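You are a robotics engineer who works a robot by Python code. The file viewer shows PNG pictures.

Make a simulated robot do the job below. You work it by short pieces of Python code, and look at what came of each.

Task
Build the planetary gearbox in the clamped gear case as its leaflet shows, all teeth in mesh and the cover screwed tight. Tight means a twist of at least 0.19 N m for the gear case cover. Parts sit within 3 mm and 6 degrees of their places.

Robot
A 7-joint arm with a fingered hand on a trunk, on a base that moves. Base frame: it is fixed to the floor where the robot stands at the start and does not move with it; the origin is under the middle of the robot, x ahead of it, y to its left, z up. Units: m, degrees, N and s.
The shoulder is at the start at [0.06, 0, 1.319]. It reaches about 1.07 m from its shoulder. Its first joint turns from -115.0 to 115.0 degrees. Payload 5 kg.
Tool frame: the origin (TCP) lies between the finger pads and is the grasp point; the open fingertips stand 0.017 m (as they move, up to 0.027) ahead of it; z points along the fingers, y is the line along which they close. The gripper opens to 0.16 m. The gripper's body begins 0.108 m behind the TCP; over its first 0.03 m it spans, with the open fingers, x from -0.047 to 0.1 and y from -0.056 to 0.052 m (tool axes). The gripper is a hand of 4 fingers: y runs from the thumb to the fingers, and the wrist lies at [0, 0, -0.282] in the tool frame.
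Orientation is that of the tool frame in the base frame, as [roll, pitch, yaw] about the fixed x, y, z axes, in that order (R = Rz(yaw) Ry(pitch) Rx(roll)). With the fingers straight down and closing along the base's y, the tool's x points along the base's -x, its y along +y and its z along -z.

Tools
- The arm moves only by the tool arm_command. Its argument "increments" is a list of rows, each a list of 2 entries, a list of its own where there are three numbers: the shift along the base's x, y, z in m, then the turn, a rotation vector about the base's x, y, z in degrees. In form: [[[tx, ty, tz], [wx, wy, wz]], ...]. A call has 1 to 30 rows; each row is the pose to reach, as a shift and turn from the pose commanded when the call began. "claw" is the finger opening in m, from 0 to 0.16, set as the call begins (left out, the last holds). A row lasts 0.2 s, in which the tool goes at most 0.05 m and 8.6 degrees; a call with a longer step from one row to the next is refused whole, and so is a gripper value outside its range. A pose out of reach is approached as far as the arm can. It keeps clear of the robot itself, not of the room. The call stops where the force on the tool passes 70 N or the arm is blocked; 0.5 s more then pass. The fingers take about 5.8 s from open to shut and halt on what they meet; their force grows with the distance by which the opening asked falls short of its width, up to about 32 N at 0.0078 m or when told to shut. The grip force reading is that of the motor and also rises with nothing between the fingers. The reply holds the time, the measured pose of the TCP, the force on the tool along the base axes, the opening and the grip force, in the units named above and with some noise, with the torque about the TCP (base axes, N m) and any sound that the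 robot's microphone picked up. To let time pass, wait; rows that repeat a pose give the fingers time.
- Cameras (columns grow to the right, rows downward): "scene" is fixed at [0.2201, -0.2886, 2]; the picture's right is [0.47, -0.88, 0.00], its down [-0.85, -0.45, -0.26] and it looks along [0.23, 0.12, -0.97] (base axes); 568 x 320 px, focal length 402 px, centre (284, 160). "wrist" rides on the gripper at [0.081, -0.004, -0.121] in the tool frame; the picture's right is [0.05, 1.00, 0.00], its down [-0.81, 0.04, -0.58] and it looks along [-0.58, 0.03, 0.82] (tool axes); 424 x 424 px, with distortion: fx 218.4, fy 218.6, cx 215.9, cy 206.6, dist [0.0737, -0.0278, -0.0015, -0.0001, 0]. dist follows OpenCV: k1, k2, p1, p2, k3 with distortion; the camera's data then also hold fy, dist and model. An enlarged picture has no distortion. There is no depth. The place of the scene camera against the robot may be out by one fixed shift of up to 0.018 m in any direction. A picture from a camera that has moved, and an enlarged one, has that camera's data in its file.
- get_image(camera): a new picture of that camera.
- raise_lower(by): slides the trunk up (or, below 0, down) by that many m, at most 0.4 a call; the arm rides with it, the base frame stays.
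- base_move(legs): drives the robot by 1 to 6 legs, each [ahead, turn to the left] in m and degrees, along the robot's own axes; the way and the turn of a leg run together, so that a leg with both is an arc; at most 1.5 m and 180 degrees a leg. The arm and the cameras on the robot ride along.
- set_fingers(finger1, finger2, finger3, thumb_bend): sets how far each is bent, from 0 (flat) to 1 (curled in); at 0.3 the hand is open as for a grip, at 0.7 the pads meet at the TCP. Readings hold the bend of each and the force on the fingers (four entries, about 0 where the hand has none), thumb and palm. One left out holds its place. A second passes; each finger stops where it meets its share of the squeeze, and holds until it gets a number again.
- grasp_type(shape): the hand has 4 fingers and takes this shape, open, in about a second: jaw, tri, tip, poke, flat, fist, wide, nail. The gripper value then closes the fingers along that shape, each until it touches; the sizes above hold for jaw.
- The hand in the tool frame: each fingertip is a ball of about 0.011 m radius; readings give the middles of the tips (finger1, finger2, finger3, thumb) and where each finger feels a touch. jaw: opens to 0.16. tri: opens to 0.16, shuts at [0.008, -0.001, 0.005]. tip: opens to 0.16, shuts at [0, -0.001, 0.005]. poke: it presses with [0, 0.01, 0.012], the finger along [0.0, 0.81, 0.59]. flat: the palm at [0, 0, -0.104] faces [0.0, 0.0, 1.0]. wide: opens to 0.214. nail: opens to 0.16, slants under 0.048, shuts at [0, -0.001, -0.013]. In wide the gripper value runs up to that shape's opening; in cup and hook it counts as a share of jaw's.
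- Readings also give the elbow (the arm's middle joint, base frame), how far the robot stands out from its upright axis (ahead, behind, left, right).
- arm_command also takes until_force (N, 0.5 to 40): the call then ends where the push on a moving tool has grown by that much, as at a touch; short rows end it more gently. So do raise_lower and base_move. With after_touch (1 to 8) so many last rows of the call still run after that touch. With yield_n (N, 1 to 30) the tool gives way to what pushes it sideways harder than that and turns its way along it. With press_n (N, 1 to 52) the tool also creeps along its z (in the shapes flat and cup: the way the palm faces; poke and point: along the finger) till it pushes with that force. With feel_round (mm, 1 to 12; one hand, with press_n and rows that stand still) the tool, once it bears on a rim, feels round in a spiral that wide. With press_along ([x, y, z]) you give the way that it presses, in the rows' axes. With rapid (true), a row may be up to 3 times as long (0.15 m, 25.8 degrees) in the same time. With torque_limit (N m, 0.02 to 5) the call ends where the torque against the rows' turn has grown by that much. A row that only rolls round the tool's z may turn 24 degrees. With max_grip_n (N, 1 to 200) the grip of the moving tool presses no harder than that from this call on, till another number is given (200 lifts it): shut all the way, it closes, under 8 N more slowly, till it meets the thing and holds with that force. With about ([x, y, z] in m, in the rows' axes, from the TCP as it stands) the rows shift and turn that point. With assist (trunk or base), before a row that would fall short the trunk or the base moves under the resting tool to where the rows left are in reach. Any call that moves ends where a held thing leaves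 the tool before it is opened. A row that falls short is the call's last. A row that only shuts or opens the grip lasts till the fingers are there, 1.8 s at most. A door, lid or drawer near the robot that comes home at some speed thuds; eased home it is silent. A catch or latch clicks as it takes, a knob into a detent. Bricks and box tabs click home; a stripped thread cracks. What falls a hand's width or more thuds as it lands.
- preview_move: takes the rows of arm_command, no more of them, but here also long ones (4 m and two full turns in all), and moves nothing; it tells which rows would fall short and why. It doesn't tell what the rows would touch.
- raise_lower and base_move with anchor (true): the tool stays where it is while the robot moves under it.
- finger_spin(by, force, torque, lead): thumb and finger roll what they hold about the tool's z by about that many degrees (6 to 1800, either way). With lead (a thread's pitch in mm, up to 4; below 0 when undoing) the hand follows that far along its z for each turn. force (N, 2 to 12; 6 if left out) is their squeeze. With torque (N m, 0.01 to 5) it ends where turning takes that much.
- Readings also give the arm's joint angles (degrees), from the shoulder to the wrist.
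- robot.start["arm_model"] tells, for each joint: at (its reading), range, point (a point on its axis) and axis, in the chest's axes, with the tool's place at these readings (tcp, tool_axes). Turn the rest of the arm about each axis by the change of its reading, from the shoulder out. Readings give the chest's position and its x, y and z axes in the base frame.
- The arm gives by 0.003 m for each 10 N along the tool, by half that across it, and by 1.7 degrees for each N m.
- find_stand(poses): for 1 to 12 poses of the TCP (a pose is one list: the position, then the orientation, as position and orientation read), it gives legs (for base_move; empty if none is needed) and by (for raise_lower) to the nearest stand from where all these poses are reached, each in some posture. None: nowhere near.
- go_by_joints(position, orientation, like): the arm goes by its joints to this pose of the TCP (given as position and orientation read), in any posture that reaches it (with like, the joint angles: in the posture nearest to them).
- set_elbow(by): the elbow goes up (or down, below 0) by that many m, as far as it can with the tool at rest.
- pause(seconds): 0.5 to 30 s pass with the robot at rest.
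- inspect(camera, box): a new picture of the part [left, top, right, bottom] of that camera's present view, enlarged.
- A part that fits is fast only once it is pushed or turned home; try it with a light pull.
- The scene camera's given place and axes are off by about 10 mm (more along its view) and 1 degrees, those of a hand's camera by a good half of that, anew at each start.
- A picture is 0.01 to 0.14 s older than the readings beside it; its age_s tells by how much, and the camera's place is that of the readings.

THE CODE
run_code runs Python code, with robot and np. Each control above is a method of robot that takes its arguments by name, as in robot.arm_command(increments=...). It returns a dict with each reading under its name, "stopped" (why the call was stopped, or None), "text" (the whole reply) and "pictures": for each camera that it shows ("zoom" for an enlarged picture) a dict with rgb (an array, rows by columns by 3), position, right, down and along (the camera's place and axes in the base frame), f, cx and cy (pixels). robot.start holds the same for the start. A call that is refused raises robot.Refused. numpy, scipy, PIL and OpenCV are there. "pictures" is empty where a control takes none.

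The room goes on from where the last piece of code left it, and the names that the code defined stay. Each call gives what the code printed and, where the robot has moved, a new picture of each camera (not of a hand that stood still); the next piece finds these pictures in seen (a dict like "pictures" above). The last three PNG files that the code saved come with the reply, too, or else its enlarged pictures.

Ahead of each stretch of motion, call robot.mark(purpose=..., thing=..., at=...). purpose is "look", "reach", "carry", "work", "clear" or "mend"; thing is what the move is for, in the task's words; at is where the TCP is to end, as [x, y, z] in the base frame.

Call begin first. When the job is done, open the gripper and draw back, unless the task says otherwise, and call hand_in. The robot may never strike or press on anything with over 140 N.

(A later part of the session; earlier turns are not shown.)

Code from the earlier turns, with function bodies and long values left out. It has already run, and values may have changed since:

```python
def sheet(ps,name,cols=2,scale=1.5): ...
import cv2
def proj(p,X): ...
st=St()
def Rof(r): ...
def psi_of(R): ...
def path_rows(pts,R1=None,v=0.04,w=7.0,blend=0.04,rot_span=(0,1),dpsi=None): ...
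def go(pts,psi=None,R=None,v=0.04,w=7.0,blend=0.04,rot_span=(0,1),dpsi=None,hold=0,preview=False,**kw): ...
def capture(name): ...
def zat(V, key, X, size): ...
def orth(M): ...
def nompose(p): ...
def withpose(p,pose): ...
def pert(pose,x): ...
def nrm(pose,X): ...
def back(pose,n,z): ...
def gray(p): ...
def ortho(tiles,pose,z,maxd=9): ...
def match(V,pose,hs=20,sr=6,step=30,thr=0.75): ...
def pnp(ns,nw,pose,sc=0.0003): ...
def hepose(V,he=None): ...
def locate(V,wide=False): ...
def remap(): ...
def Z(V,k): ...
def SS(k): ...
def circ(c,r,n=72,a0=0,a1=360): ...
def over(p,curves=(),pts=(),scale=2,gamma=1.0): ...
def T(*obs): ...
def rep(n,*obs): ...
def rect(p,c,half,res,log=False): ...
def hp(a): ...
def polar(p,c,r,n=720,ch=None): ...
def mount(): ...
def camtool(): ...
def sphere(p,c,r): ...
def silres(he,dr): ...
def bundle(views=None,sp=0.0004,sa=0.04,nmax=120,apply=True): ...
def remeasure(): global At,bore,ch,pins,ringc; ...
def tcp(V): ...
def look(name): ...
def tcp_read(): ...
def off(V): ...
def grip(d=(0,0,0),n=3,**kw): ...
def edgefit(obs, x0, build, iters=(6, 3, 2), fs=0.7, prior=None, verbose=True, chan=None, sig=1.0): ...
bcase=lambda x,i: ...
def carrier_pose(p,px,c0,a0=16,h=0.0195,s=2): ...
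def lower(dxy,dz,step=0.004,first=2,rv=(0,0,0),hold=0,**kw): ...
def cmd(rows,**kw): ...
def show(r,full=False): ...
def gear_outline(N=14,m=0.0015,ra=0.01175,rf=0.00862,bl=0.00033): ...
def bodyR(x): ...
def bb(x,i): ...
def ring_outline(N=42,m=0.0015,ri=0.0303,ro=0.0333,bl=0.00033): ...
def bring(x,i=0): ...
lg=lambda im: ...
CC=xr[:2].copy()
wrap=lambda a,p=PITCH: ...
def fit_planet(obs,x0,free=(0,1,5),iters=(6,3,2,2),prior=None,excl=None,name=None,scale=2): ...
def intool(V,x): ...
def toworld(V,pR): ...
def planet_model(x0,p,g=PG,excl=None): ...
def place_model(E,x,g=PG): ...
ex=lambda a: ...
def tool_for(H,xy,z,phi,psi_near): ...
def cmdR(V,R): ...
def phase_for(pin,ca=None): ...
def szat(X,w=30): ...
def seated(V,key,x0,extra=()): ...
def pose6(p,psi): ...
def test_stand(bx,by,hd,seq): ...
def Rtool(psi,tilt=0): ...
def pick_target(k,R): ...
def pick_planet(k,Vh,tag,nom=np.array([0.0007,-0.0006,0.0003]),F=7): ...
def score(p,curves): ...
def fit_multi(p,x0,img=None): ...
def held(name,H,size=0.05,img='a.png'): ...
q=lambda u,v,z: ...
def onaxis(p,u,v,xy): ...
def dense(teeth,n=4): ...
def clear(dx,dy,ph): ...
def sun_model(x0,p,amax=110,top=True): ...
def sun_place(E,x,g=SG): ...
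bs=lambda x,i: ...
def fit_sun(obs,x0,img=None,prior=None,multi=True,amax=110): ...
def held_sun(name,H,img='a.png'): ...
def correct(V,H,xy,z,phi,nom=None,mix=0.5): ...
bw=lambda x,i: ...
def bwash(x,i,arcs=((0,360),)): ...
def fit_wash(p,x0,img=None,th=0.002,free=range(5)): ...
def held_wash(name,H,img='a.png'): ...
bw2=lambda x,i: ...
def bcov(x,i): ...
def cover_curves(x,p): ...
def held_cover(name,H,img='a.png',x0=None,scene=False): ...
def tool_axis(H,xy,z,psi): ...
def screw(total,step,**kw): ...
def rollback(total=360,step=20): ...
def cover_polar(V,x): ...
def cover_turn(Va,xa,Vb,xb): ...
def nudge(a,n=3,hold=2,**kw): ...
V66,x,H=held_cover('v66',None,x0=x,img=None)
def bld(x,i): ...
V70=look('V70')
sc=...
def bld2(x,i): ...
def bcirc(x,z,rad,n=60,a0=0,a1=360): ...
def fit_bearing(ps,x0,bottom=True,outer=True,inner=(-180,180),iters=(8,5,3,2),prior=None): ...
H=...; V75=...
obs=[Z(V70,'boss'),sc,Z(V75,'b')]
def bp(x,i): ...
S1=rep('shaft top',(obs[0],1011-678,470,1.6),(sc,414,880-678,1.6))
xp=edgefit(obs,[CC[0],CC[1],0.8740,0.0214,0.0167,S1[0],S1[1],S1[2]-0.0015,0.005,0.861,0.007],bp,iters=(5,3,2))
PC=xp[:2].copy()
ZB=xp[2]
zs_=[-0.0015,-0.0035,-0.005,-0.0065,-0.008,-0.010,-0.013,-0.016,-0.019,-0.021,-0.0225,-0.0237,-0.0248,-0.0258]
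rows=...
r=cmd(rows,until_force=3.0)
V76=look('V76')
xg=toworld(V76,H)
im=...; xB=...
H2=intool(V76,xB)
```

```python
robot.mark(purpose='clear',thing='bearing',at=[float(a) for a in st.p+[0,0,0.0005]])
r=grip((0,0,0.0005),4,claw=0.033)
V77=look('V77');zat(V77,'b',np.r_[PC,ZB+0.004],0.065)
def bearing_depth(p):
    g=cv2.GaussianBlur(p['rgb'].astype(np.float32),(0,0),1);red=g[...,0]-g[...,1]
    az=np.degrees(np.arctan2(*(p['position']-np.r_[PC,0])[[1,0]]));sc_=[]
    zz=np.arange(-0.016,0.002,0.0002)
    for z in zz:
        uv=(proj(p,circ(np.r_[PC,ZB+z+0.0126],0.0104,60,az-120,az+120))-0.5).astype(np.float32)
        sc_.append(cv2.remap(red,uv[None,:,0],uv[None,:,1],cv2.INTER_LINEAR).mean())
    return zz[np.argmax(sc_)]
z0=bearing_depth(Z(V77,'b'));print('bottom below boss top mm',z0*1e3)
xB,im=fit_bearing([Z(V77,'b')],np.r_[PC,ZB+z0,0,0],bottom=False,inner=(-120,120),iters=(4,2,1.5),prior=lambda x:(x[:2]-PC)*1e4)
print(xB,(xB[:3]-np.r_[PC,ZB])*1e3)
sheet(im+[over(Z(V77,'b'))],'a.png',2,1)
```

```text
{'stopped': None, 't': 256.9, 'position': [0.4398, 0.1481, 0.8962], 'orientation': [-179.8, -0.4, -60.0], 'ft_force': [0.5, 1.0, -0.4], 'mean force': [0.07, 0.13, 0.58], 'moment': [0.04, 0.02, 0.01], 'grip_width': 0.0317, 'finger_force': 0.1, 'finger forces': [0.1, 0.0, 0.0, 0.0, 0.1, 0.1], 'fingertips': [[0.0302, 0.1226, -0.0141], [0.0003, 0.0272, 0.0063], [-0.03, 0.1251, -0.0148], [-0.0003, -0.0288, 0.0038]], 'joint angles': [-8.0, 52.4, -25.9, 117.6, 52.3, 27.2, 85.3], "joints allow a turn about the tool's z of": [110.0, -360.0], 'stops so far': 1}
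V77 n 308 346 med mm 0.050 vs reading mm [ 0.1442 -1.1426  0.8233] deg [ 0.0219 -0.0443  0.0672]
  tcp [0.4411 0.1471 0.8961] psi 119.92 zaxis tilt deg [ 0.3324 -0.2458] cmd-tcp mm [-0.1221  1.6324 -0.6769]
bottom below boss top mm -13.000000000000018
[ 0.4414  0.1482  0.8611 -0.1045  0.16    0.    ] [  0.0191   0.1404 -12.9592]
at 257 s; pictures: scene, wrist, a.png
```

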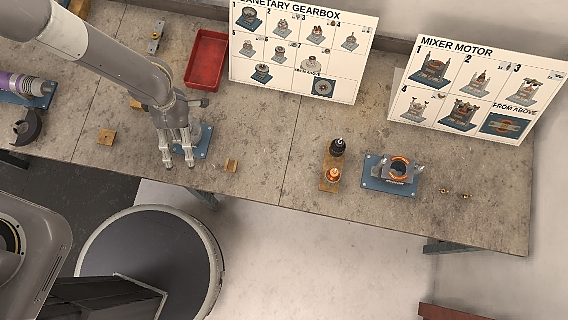

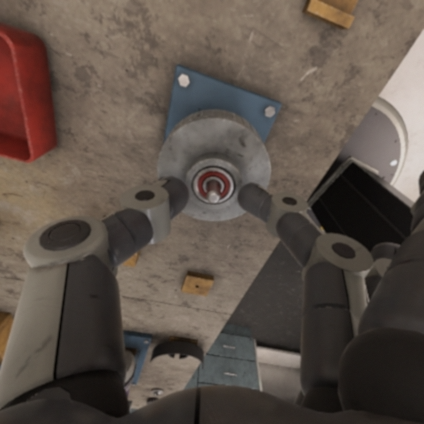

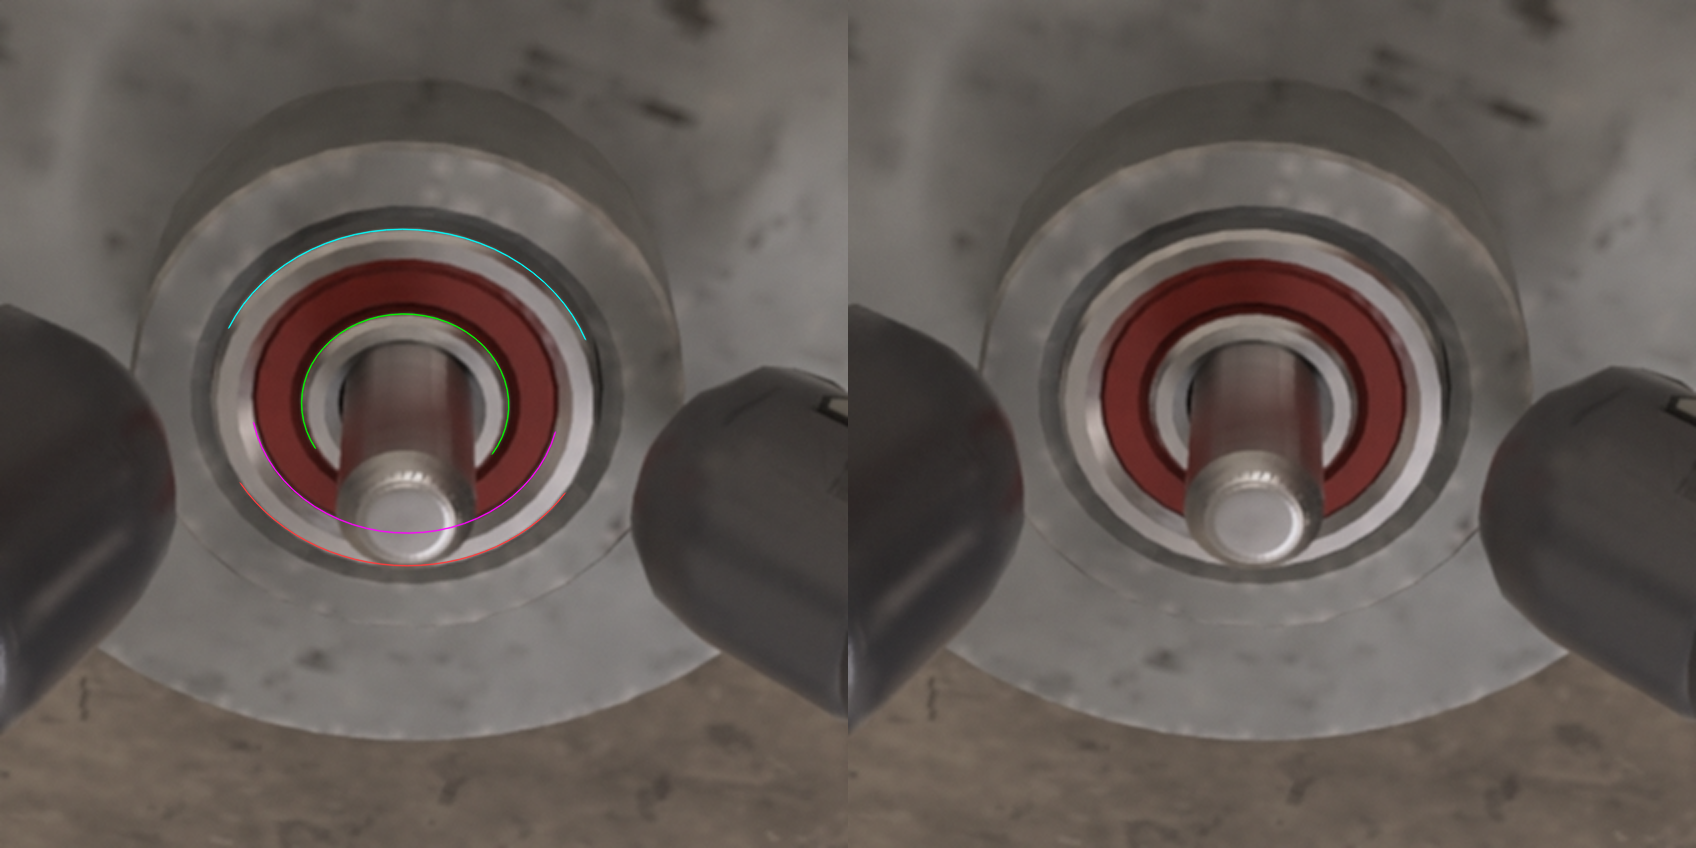

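```python
def enh(p,box=None):
    g=p['rgb'].astype(np.float32);g=cv2.GaussianBlur(g,(0,0),0.8)
    lo,hi=np.percentile(g,[1,70]);q=dict(p);q['rgb']=np.clip((g-lo)/(hi-lo)*255,0,255).astype(np.uint8);return q
ims=[]
for p in [Z(V70,'boss'),sc]:
    az=np.degrees(np.arctan2(*(p['position']-np.r_[PC,0])[[1,0]]))
    g=cv2.GaussianBlur(p['rgb'].astype(np.float32).mean(2),(0,0),0.7)
    zz=np.arange(-0.016,-0.0100,0.0002);pr=[]
    for z in zz:
        C=np.r_[circ(np.r_[PC,ZB+z],0.0152,30,az+115,az+150),circ(np.r_[PC,ZB+z],0.0152,30,az+210,az+245)]
        uv=(proj(p,C)-0.5).astype(np.float32);pr.append(cv2.remap(g,uv[None,:,0],uv[None,:,1],cv2.INTER_CUBIC).mean())
    print(' '.join('%.1f:%.0f'%(a*1e3,b) for a,b in zip(zz,pr)))
    ims+=[over(enh(p)),over(enh(p),[circ(np.r_[PC,ZB-0.013],0.0152,40,az+100,az+260),circ(np.r_[PC,ZB-0.013],0.0071),circ(np.r_[PC,ZB-0.0015],0.0152)])]
sheet(ims,'a.png',2,0.8)
```

```text
-16.0:45 -15.8:45 -15.6:45 -15.4:44 -15.2:44 -15.0:43 -14.8:43 -14.6:43 -14.4:42 -14.2:42 -14.0:41 -13.8:41 -13.6:41 -13.4:40 -13.2:40 -13.0:39 -12.8:39 -12.6:38 -12.4:38 -12.2:38 -12.0:39 -11.8:40 -11.6:41 -11.4:41 -11.2:41 -11.0:41 -10.8:40 -10.6:40 -10.4:40 -10.2:40
-16.0:90 -15.8:89 -15.6:89 -15.4:89 -15.2:89 -15.0:89 -14.8:89 -14.6:88 -14.4:88 -14.2:88 -14.0:88 -13.8:88 -13.6:88 -13.4:87 -13.2:87 -13.0:86 -12.8:85 -12.6:84 -12.4:83 -12.2:82 -12.0:80 -11.8:78 -11.6:76 -11.4:74 -11.2:72 -11.0:71 -10.8:69 -10.6:68 -10.4:67 -10.2:67
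at 257 s; pictures: a.png
```

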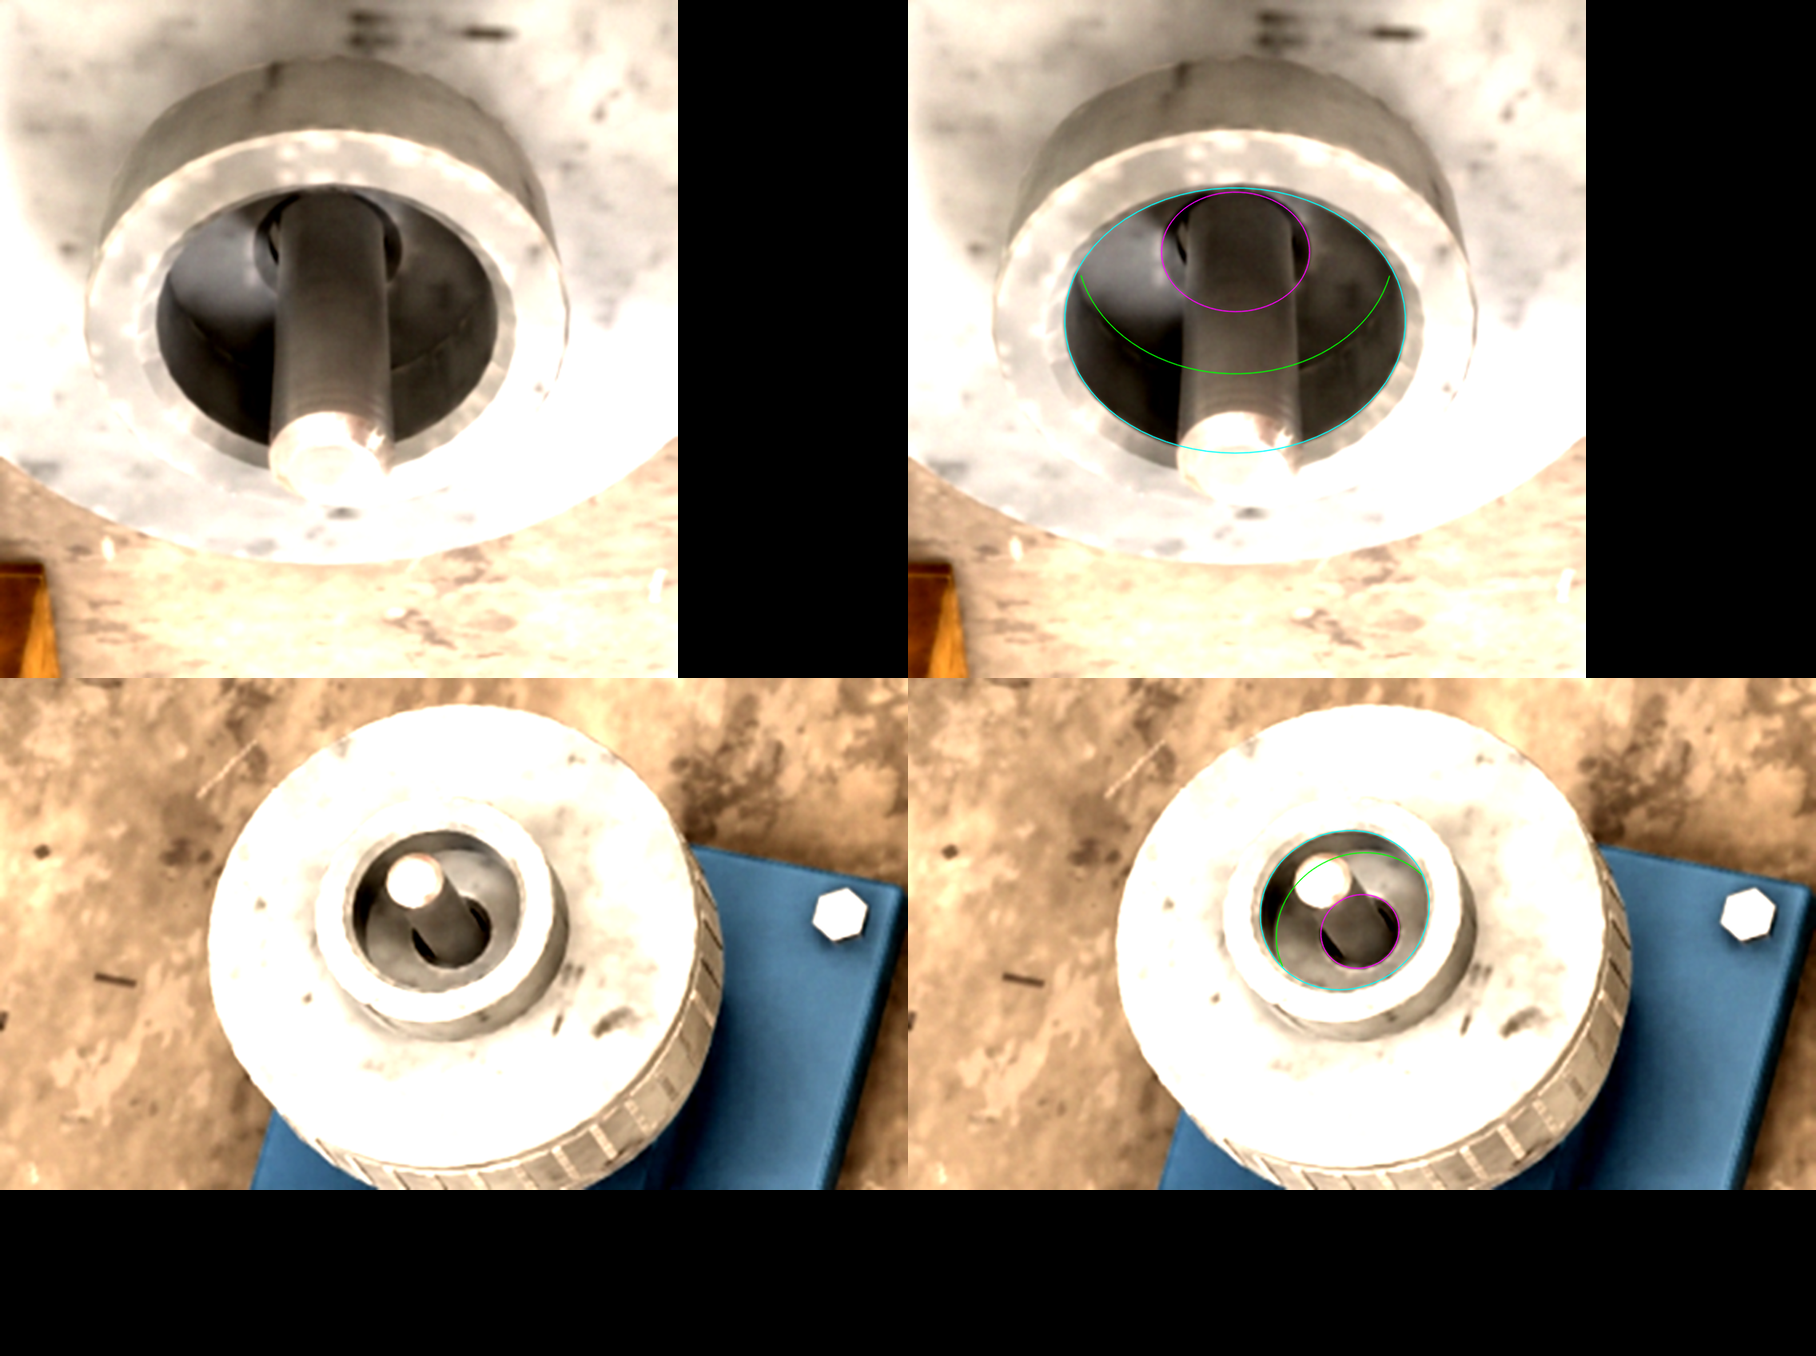

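```python
yt=V77['R'][:,1]*[1,1,0]
f2w=V77['tcp']+V77['R']@np.array([0,0.0270,0.006])
s=np.r_[PC,0]+yt*0.0155-f2w*[1,1,0]
print('shift mm',s*1e3)
robot.mark(purpose='work',thing='bearing',at=[float(a) for a in st.p+s+[0,0,-0.001]])
P=[(0.15,0.002),(0.6,0.003),(1,0.002),(1,0.0005),(1,-0.0008),(1,-0.002),(1,-0.0032),(1,-0.0044),(1,-0.0055),(1,-0.0055),(1,-0.0055)]
r=cmd([[[float(s[0]*a),float(s[1]*a),z],[0,0,0]] for a,z in P],until_force=18);show(r)
V78=look('V78');zat(V78,'b',np.r_[PC,ZB+0.004],0.065)
xB,im=fit_bearing([Z(V78,'b')],xB,bottom=False,inner=(-120,120),iters=(3,2,1.5),prior=lambda x:(x[:2]-PC)*1e4)
print(xB,(xB[:3]-np.r_[PC,ZB])*1e3)
sheet(im,'a.png',1,1)
```

```text
shift mm [10.2835  6.8175  0.    ]
{'stopped': None, 't': 259.3, 'position': [0.4508, 0.1551, 0.8941], 'orientation': [179.8, -0.5, -59.9], 'ft_force': [-1.0, 0.1, 9.8], 'mean force': [-1.79, 0.18, 9.47], 'moment': [-0.15, 0.24, -0.01], 'grip_width': 0.0338, 'finger_force': 0.1, 'finger forces': [0.1, 9.9, 0.1, 0.0, 0.0, 0.1], 'fingertips': [[0.0298, 0.1239, -0.015], [0.0002, 0.0263, 0.0056], [-0.03, 0.1251, -0.0148], [-0.0003, -0.0288, 0.0038]], 'touch': [None, [-0.0015, 0.0251, 0.0175], None, None], 'joint angles': [-9.9, 53.7, -27.1, 115.7, 50.8, 29.1, 87.6], "joints allow a turn about the tool's z of": [110.0, -360.0], 'stops so far': 1}
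V78 n 307 347 med mm 0.054 vs reading mm [ 0.6576 -1.2842  0.3803] deg [ 0.0013 -0.0158 -0.0595]
  tcp [0.4507 0.1536 0.8945] psi 119.90 zaxis tilt deg [ 0.0237 -0.4019] cmd-tcp mm [ 0.5699  1.9024 -4.5857]
[ 0.4415  0.1481  0.8613 -0.0421  0.4011  0.    ] [  0.0506   0.0052 -12.7583]
at 259 s; pictures: scene, wrist, a.png
```

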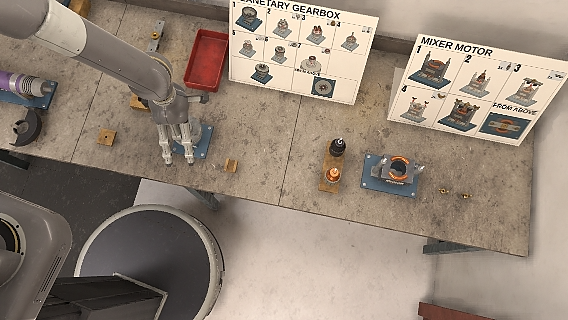

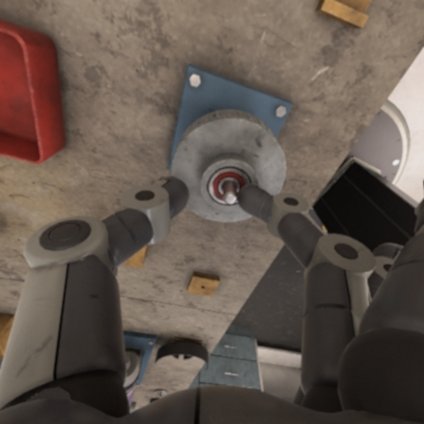

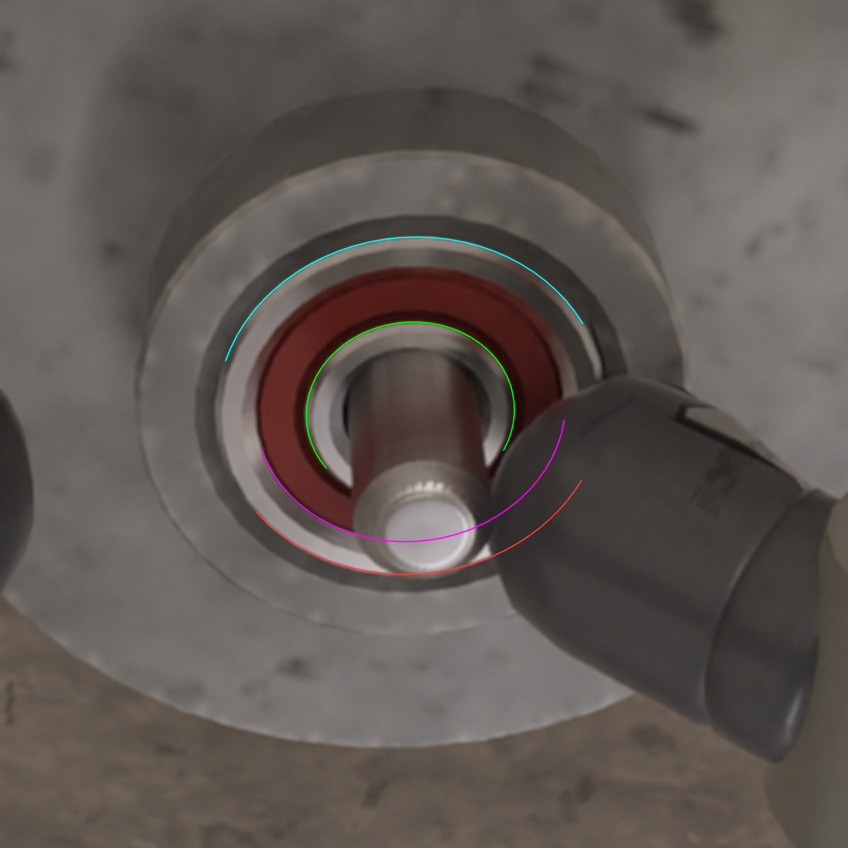

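```python
end=np.array([0.40,0.24,1.02])
robot.mark(purpose='clear',thing='planetary gearbox',at=[float(a) for a in end])
r=go([[st.p[0],st.p[1],0.99],end],v=0.025,blend=0.05,hold=1,claw=0.09)
V79=look('V79');zat(V79,'C',np.r_[CC,0.85],0.125)
sc2=szat(np.r_[CC,0.85],72)
obs=[Z(V79,'C'),sc2]
def bq(x,i):
    p=obs[i];c=np.r_[x[:2],0];az=np.degrees(np.arctan2(*(p['position']-c)[[1,0]]))
    return [(circ(c+[0,0,x[2]],0.02154,60,az-160,az+160),0),(circ(c+[0,0,x[2]],0.01668,60,az-160,az+160),0)]
xq=edgefit(obs,[PC[0],PC[1],ZB],bq,iters=(3,2));print('boss top moved mm',(xq-np.r_[PC,ZB])*1e3)
xB,im=fit_bearing(obs,xB,bottom=False,inner=(-120,120),iters=(2,1.5));print('bearing',(xB[:3]-np.r_[PC,ZB])*1e3,xB[3:5])
sheet([Z(V79,'C'),sc2],'a.png',2,1.6)
now=robot.get_image(camera='scene')['pictures']['scene']
sheet([robot.start['pictures']['scene'],now],'b.png',1,2.2)
```

```text
{'stopped': None, 't': 261.9, 'position': [0.4002, 0.2395, 1.0213], 'orientation': [-179.8, -0.4, -60.0], 'ft_force': [0.9, -0.3, -0.1], 'moment': [0.0, -0.01, 0.02], 'grip_width': 0.0899, 'finger_force': 0.0, 'finger forces': [0.0, 0.0, 0.1, 0.0, 0.1, 0.0], 'fingertips': [[0.0298, 0.1239, -0.015], [-0.0002, 0.0553, 0.0056], [-0.03, 0.1251, -0.0148], [-0.0007, -0.0569, 0.0041]], 'joint angles': [-34.4, 34.9, -41.9, 129.2, 36.9, 36.6, 104.6], "joints allow a turn about the tool's z of": [120.0, -360.0], 'stops so far': 1}
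V79 n 445 474 med mm 0.046 vs reading mm [-0.0508 -1.6837  1.2146] deg [ 0.0214 -0.0277  0.0708]
  tcp [0.4004 0.2387 1.021 ] psi 119.89 zaxis tilt deg [ 0.3727 -0.2334] cmd-tcp mm [-0.3955  1.3366 -0.9522]
fit [0.4415 0.148  0.8741] med px 0.27
boss top moved mm [ 0.0541 -0.1038  0.0325]
bearing [ -0.1469  -0.2242 -13.16  ] [-1.4704  0.3267]
at 262 s; pictures: scene, wrist, a.png, b.png
```

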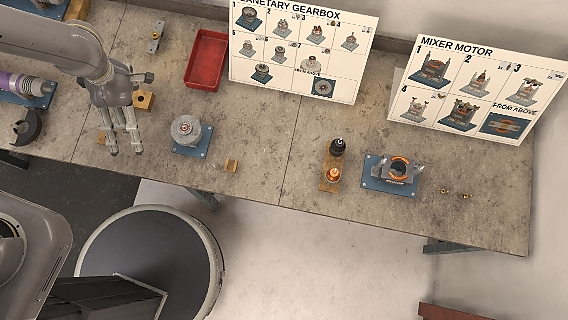

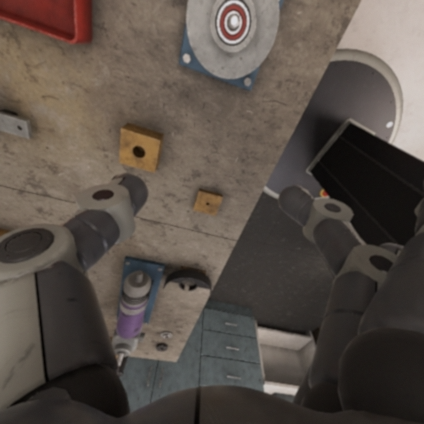

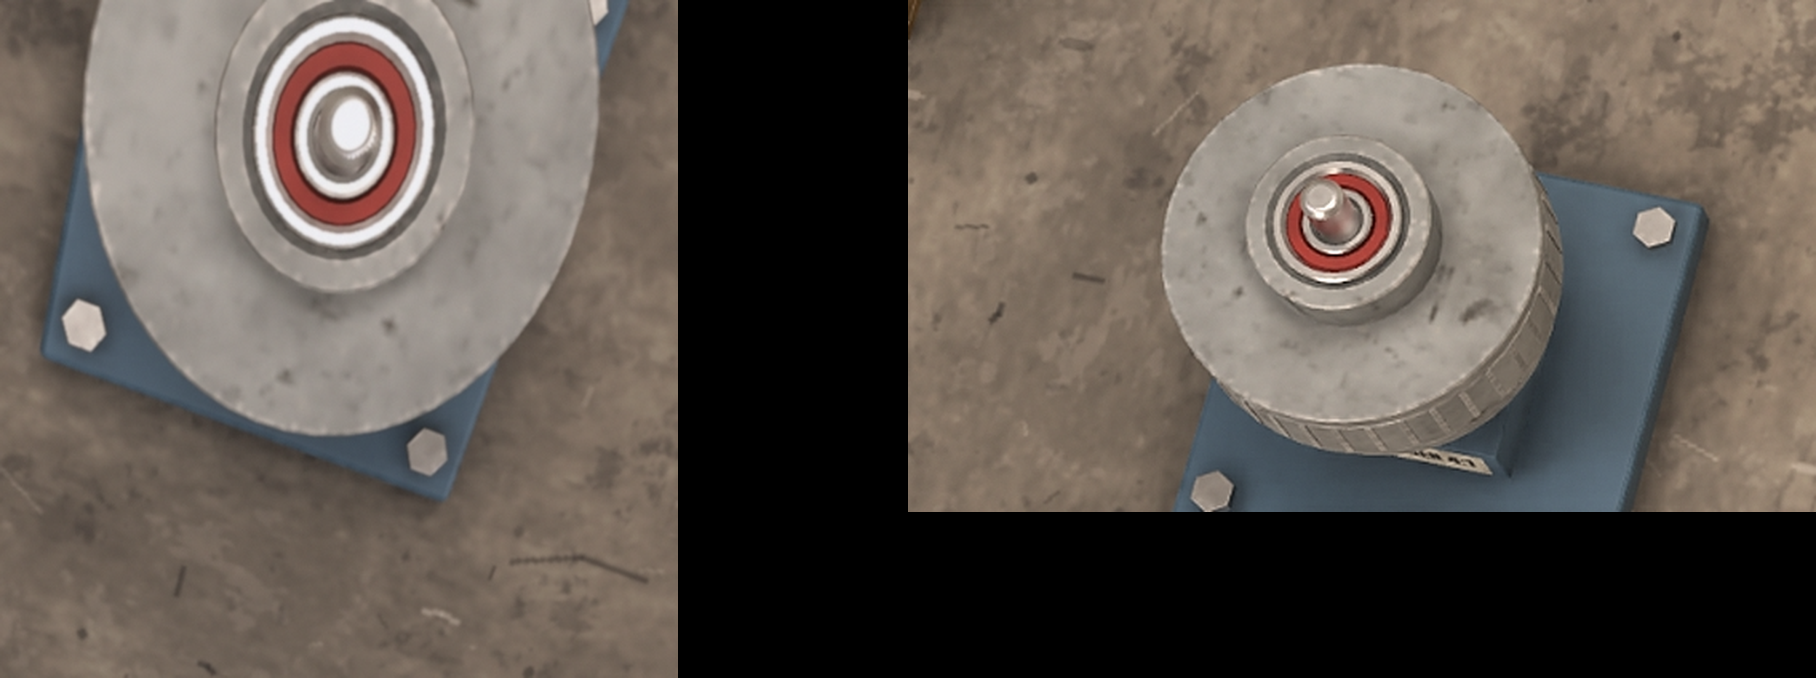

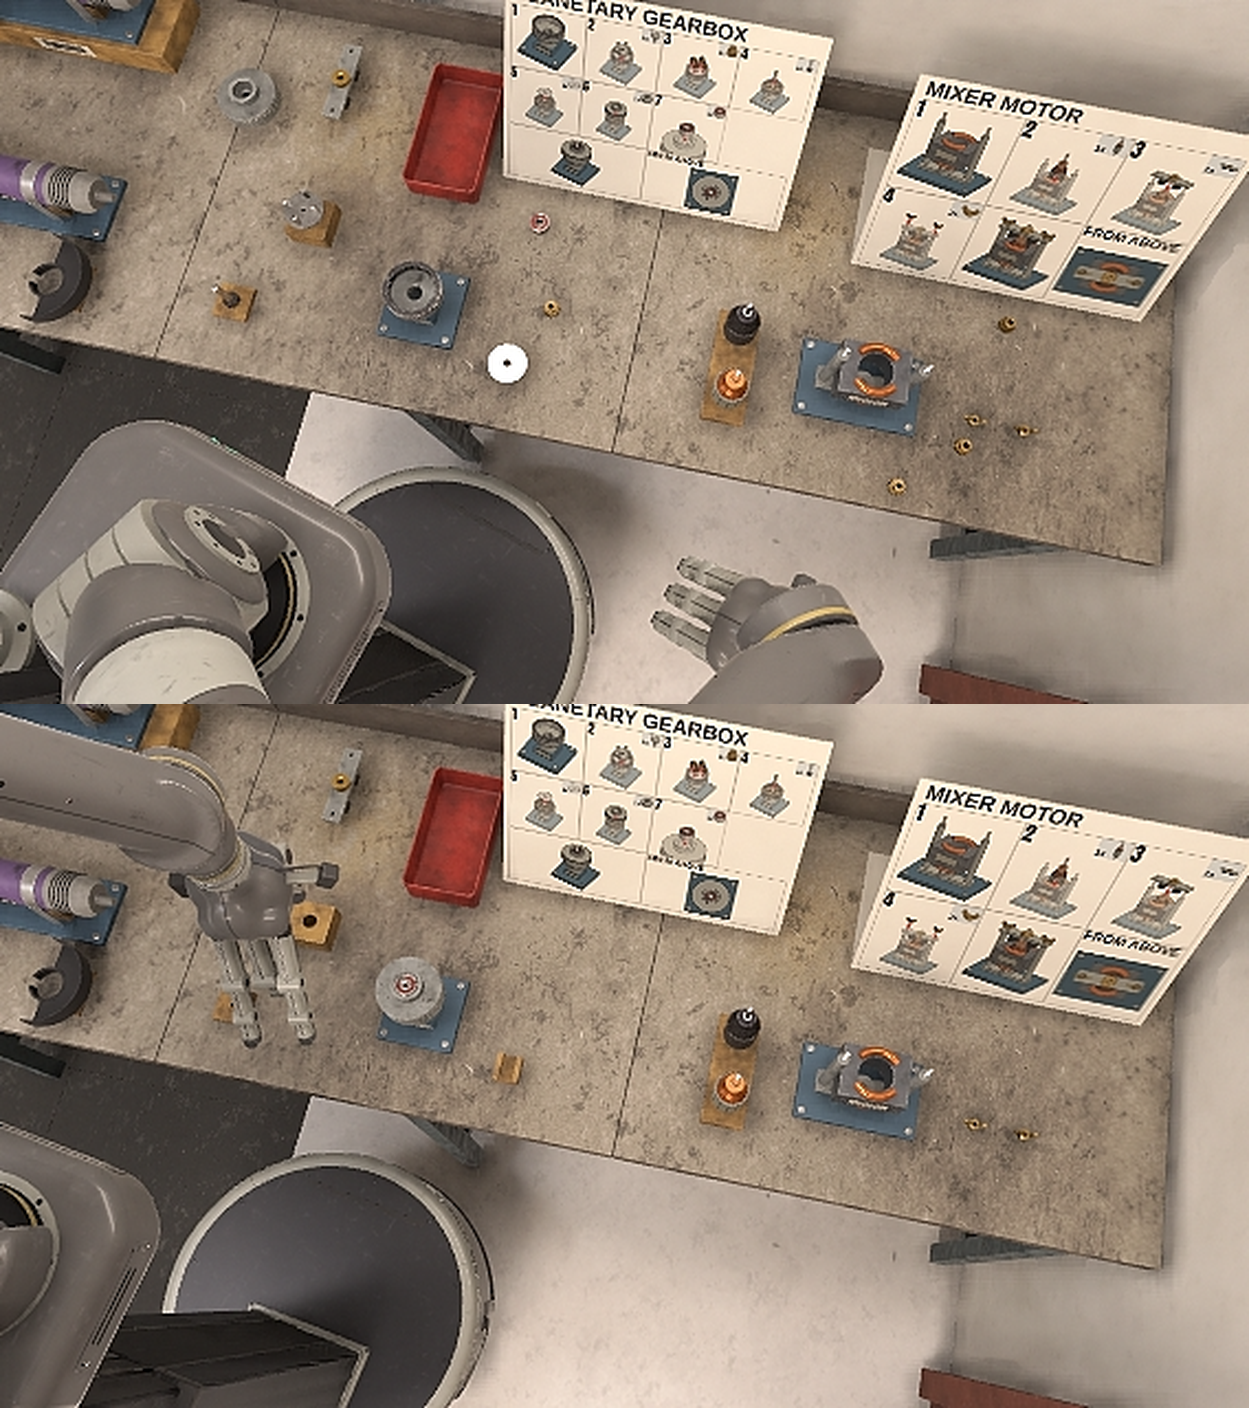

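```python
def pol(p):
    g=cv2.GaussianBlur(p['rgb'].astype(np.float32).mean(2),(0,0),0.8);A=[]
    az=np.degrees(np.arctan2(*(p['position']-np.r_[PC,0])[[1,0]]))
    from scipy.ndimage import gaussian_filter1d as gf
    for rad in np.arange(0.024,0.040,0.0004):
        uv=(proj(p,circ(np.r_[PC,ZB-0.0134],rad,1441)[:-1])-0.5).astype(np.float32)
        a=cv2.remap(g,uv[None,:,0],uv[None,:,1],cv2.INTER_CUBIC,borderMode=cv2.BORDER_REPLICATE)[0]
        ok=(uv[:,0]>2)&(uv[:,1]>2)&(uv[:,0]<g.shape[1]-3)&(uv[:,1]<g.shape[0]-3)&(np.abs(wrap(np.arange(1440)/4-az,360))<80)
        A.append((a-gf(a,25,mode='wrap'))*ok)
    return np.array(A)
def turn(a,b):
    c=np.fft.irfft((np.conj(np.fft.rfft(pol(a)))*np.fft.rfft(pol(b))).sum(0));k=c.argmax();d=0.5*(c[k-1]-c[(k+1)%1440])/(c[k-1]+c[(k+1)%1440]-2*c[k]);return wrap((k+d)/4,360)
print('tight->after release',turn(Z(V66,'C'),sc),turn(Z(V66,'C'),Z(V75,'b')),'after release->now',turn(sc,sc2),'tight->now',turn(Z(V66,'C'),sc2))
```

```text
tight->after release 0.09786498546600342 -0.004810001701116562 after release->now 0.24371542083099484 tight->now 0.35522275418043137
at 262 s; pictures: none, as the robot has not moved
```

```python
for k in range(3):
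    s3=szat(np.r_[CC,0.86],56);print(turn(sc,s3),turn(Z(V66,'C'),s3))
print('wrist',turn(Z(V75,'b'),Z(V77,'b')),turn(Z(V75,'b'),Z(V78,'b')))
sheet([sc,s3],'a.png',2,1.5)
```

```text
0.00686305295675993 0.10749007761478424
0.0076821343973279 0.11018092930316925
0.009088164195418358 0.11107052117586136
wrist -0.11577297747135162 -0.03318607807159424
at 262 s; pictures: a.png
```

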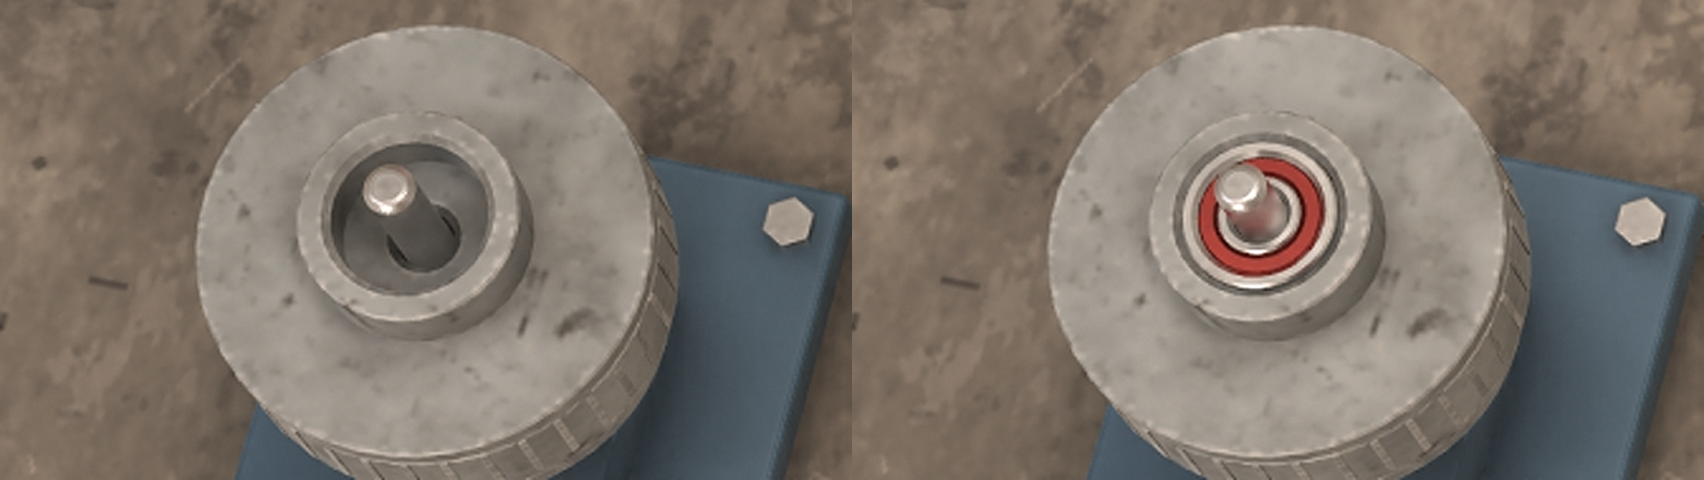

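Request:
hand_in()

```text
Handed in.
```

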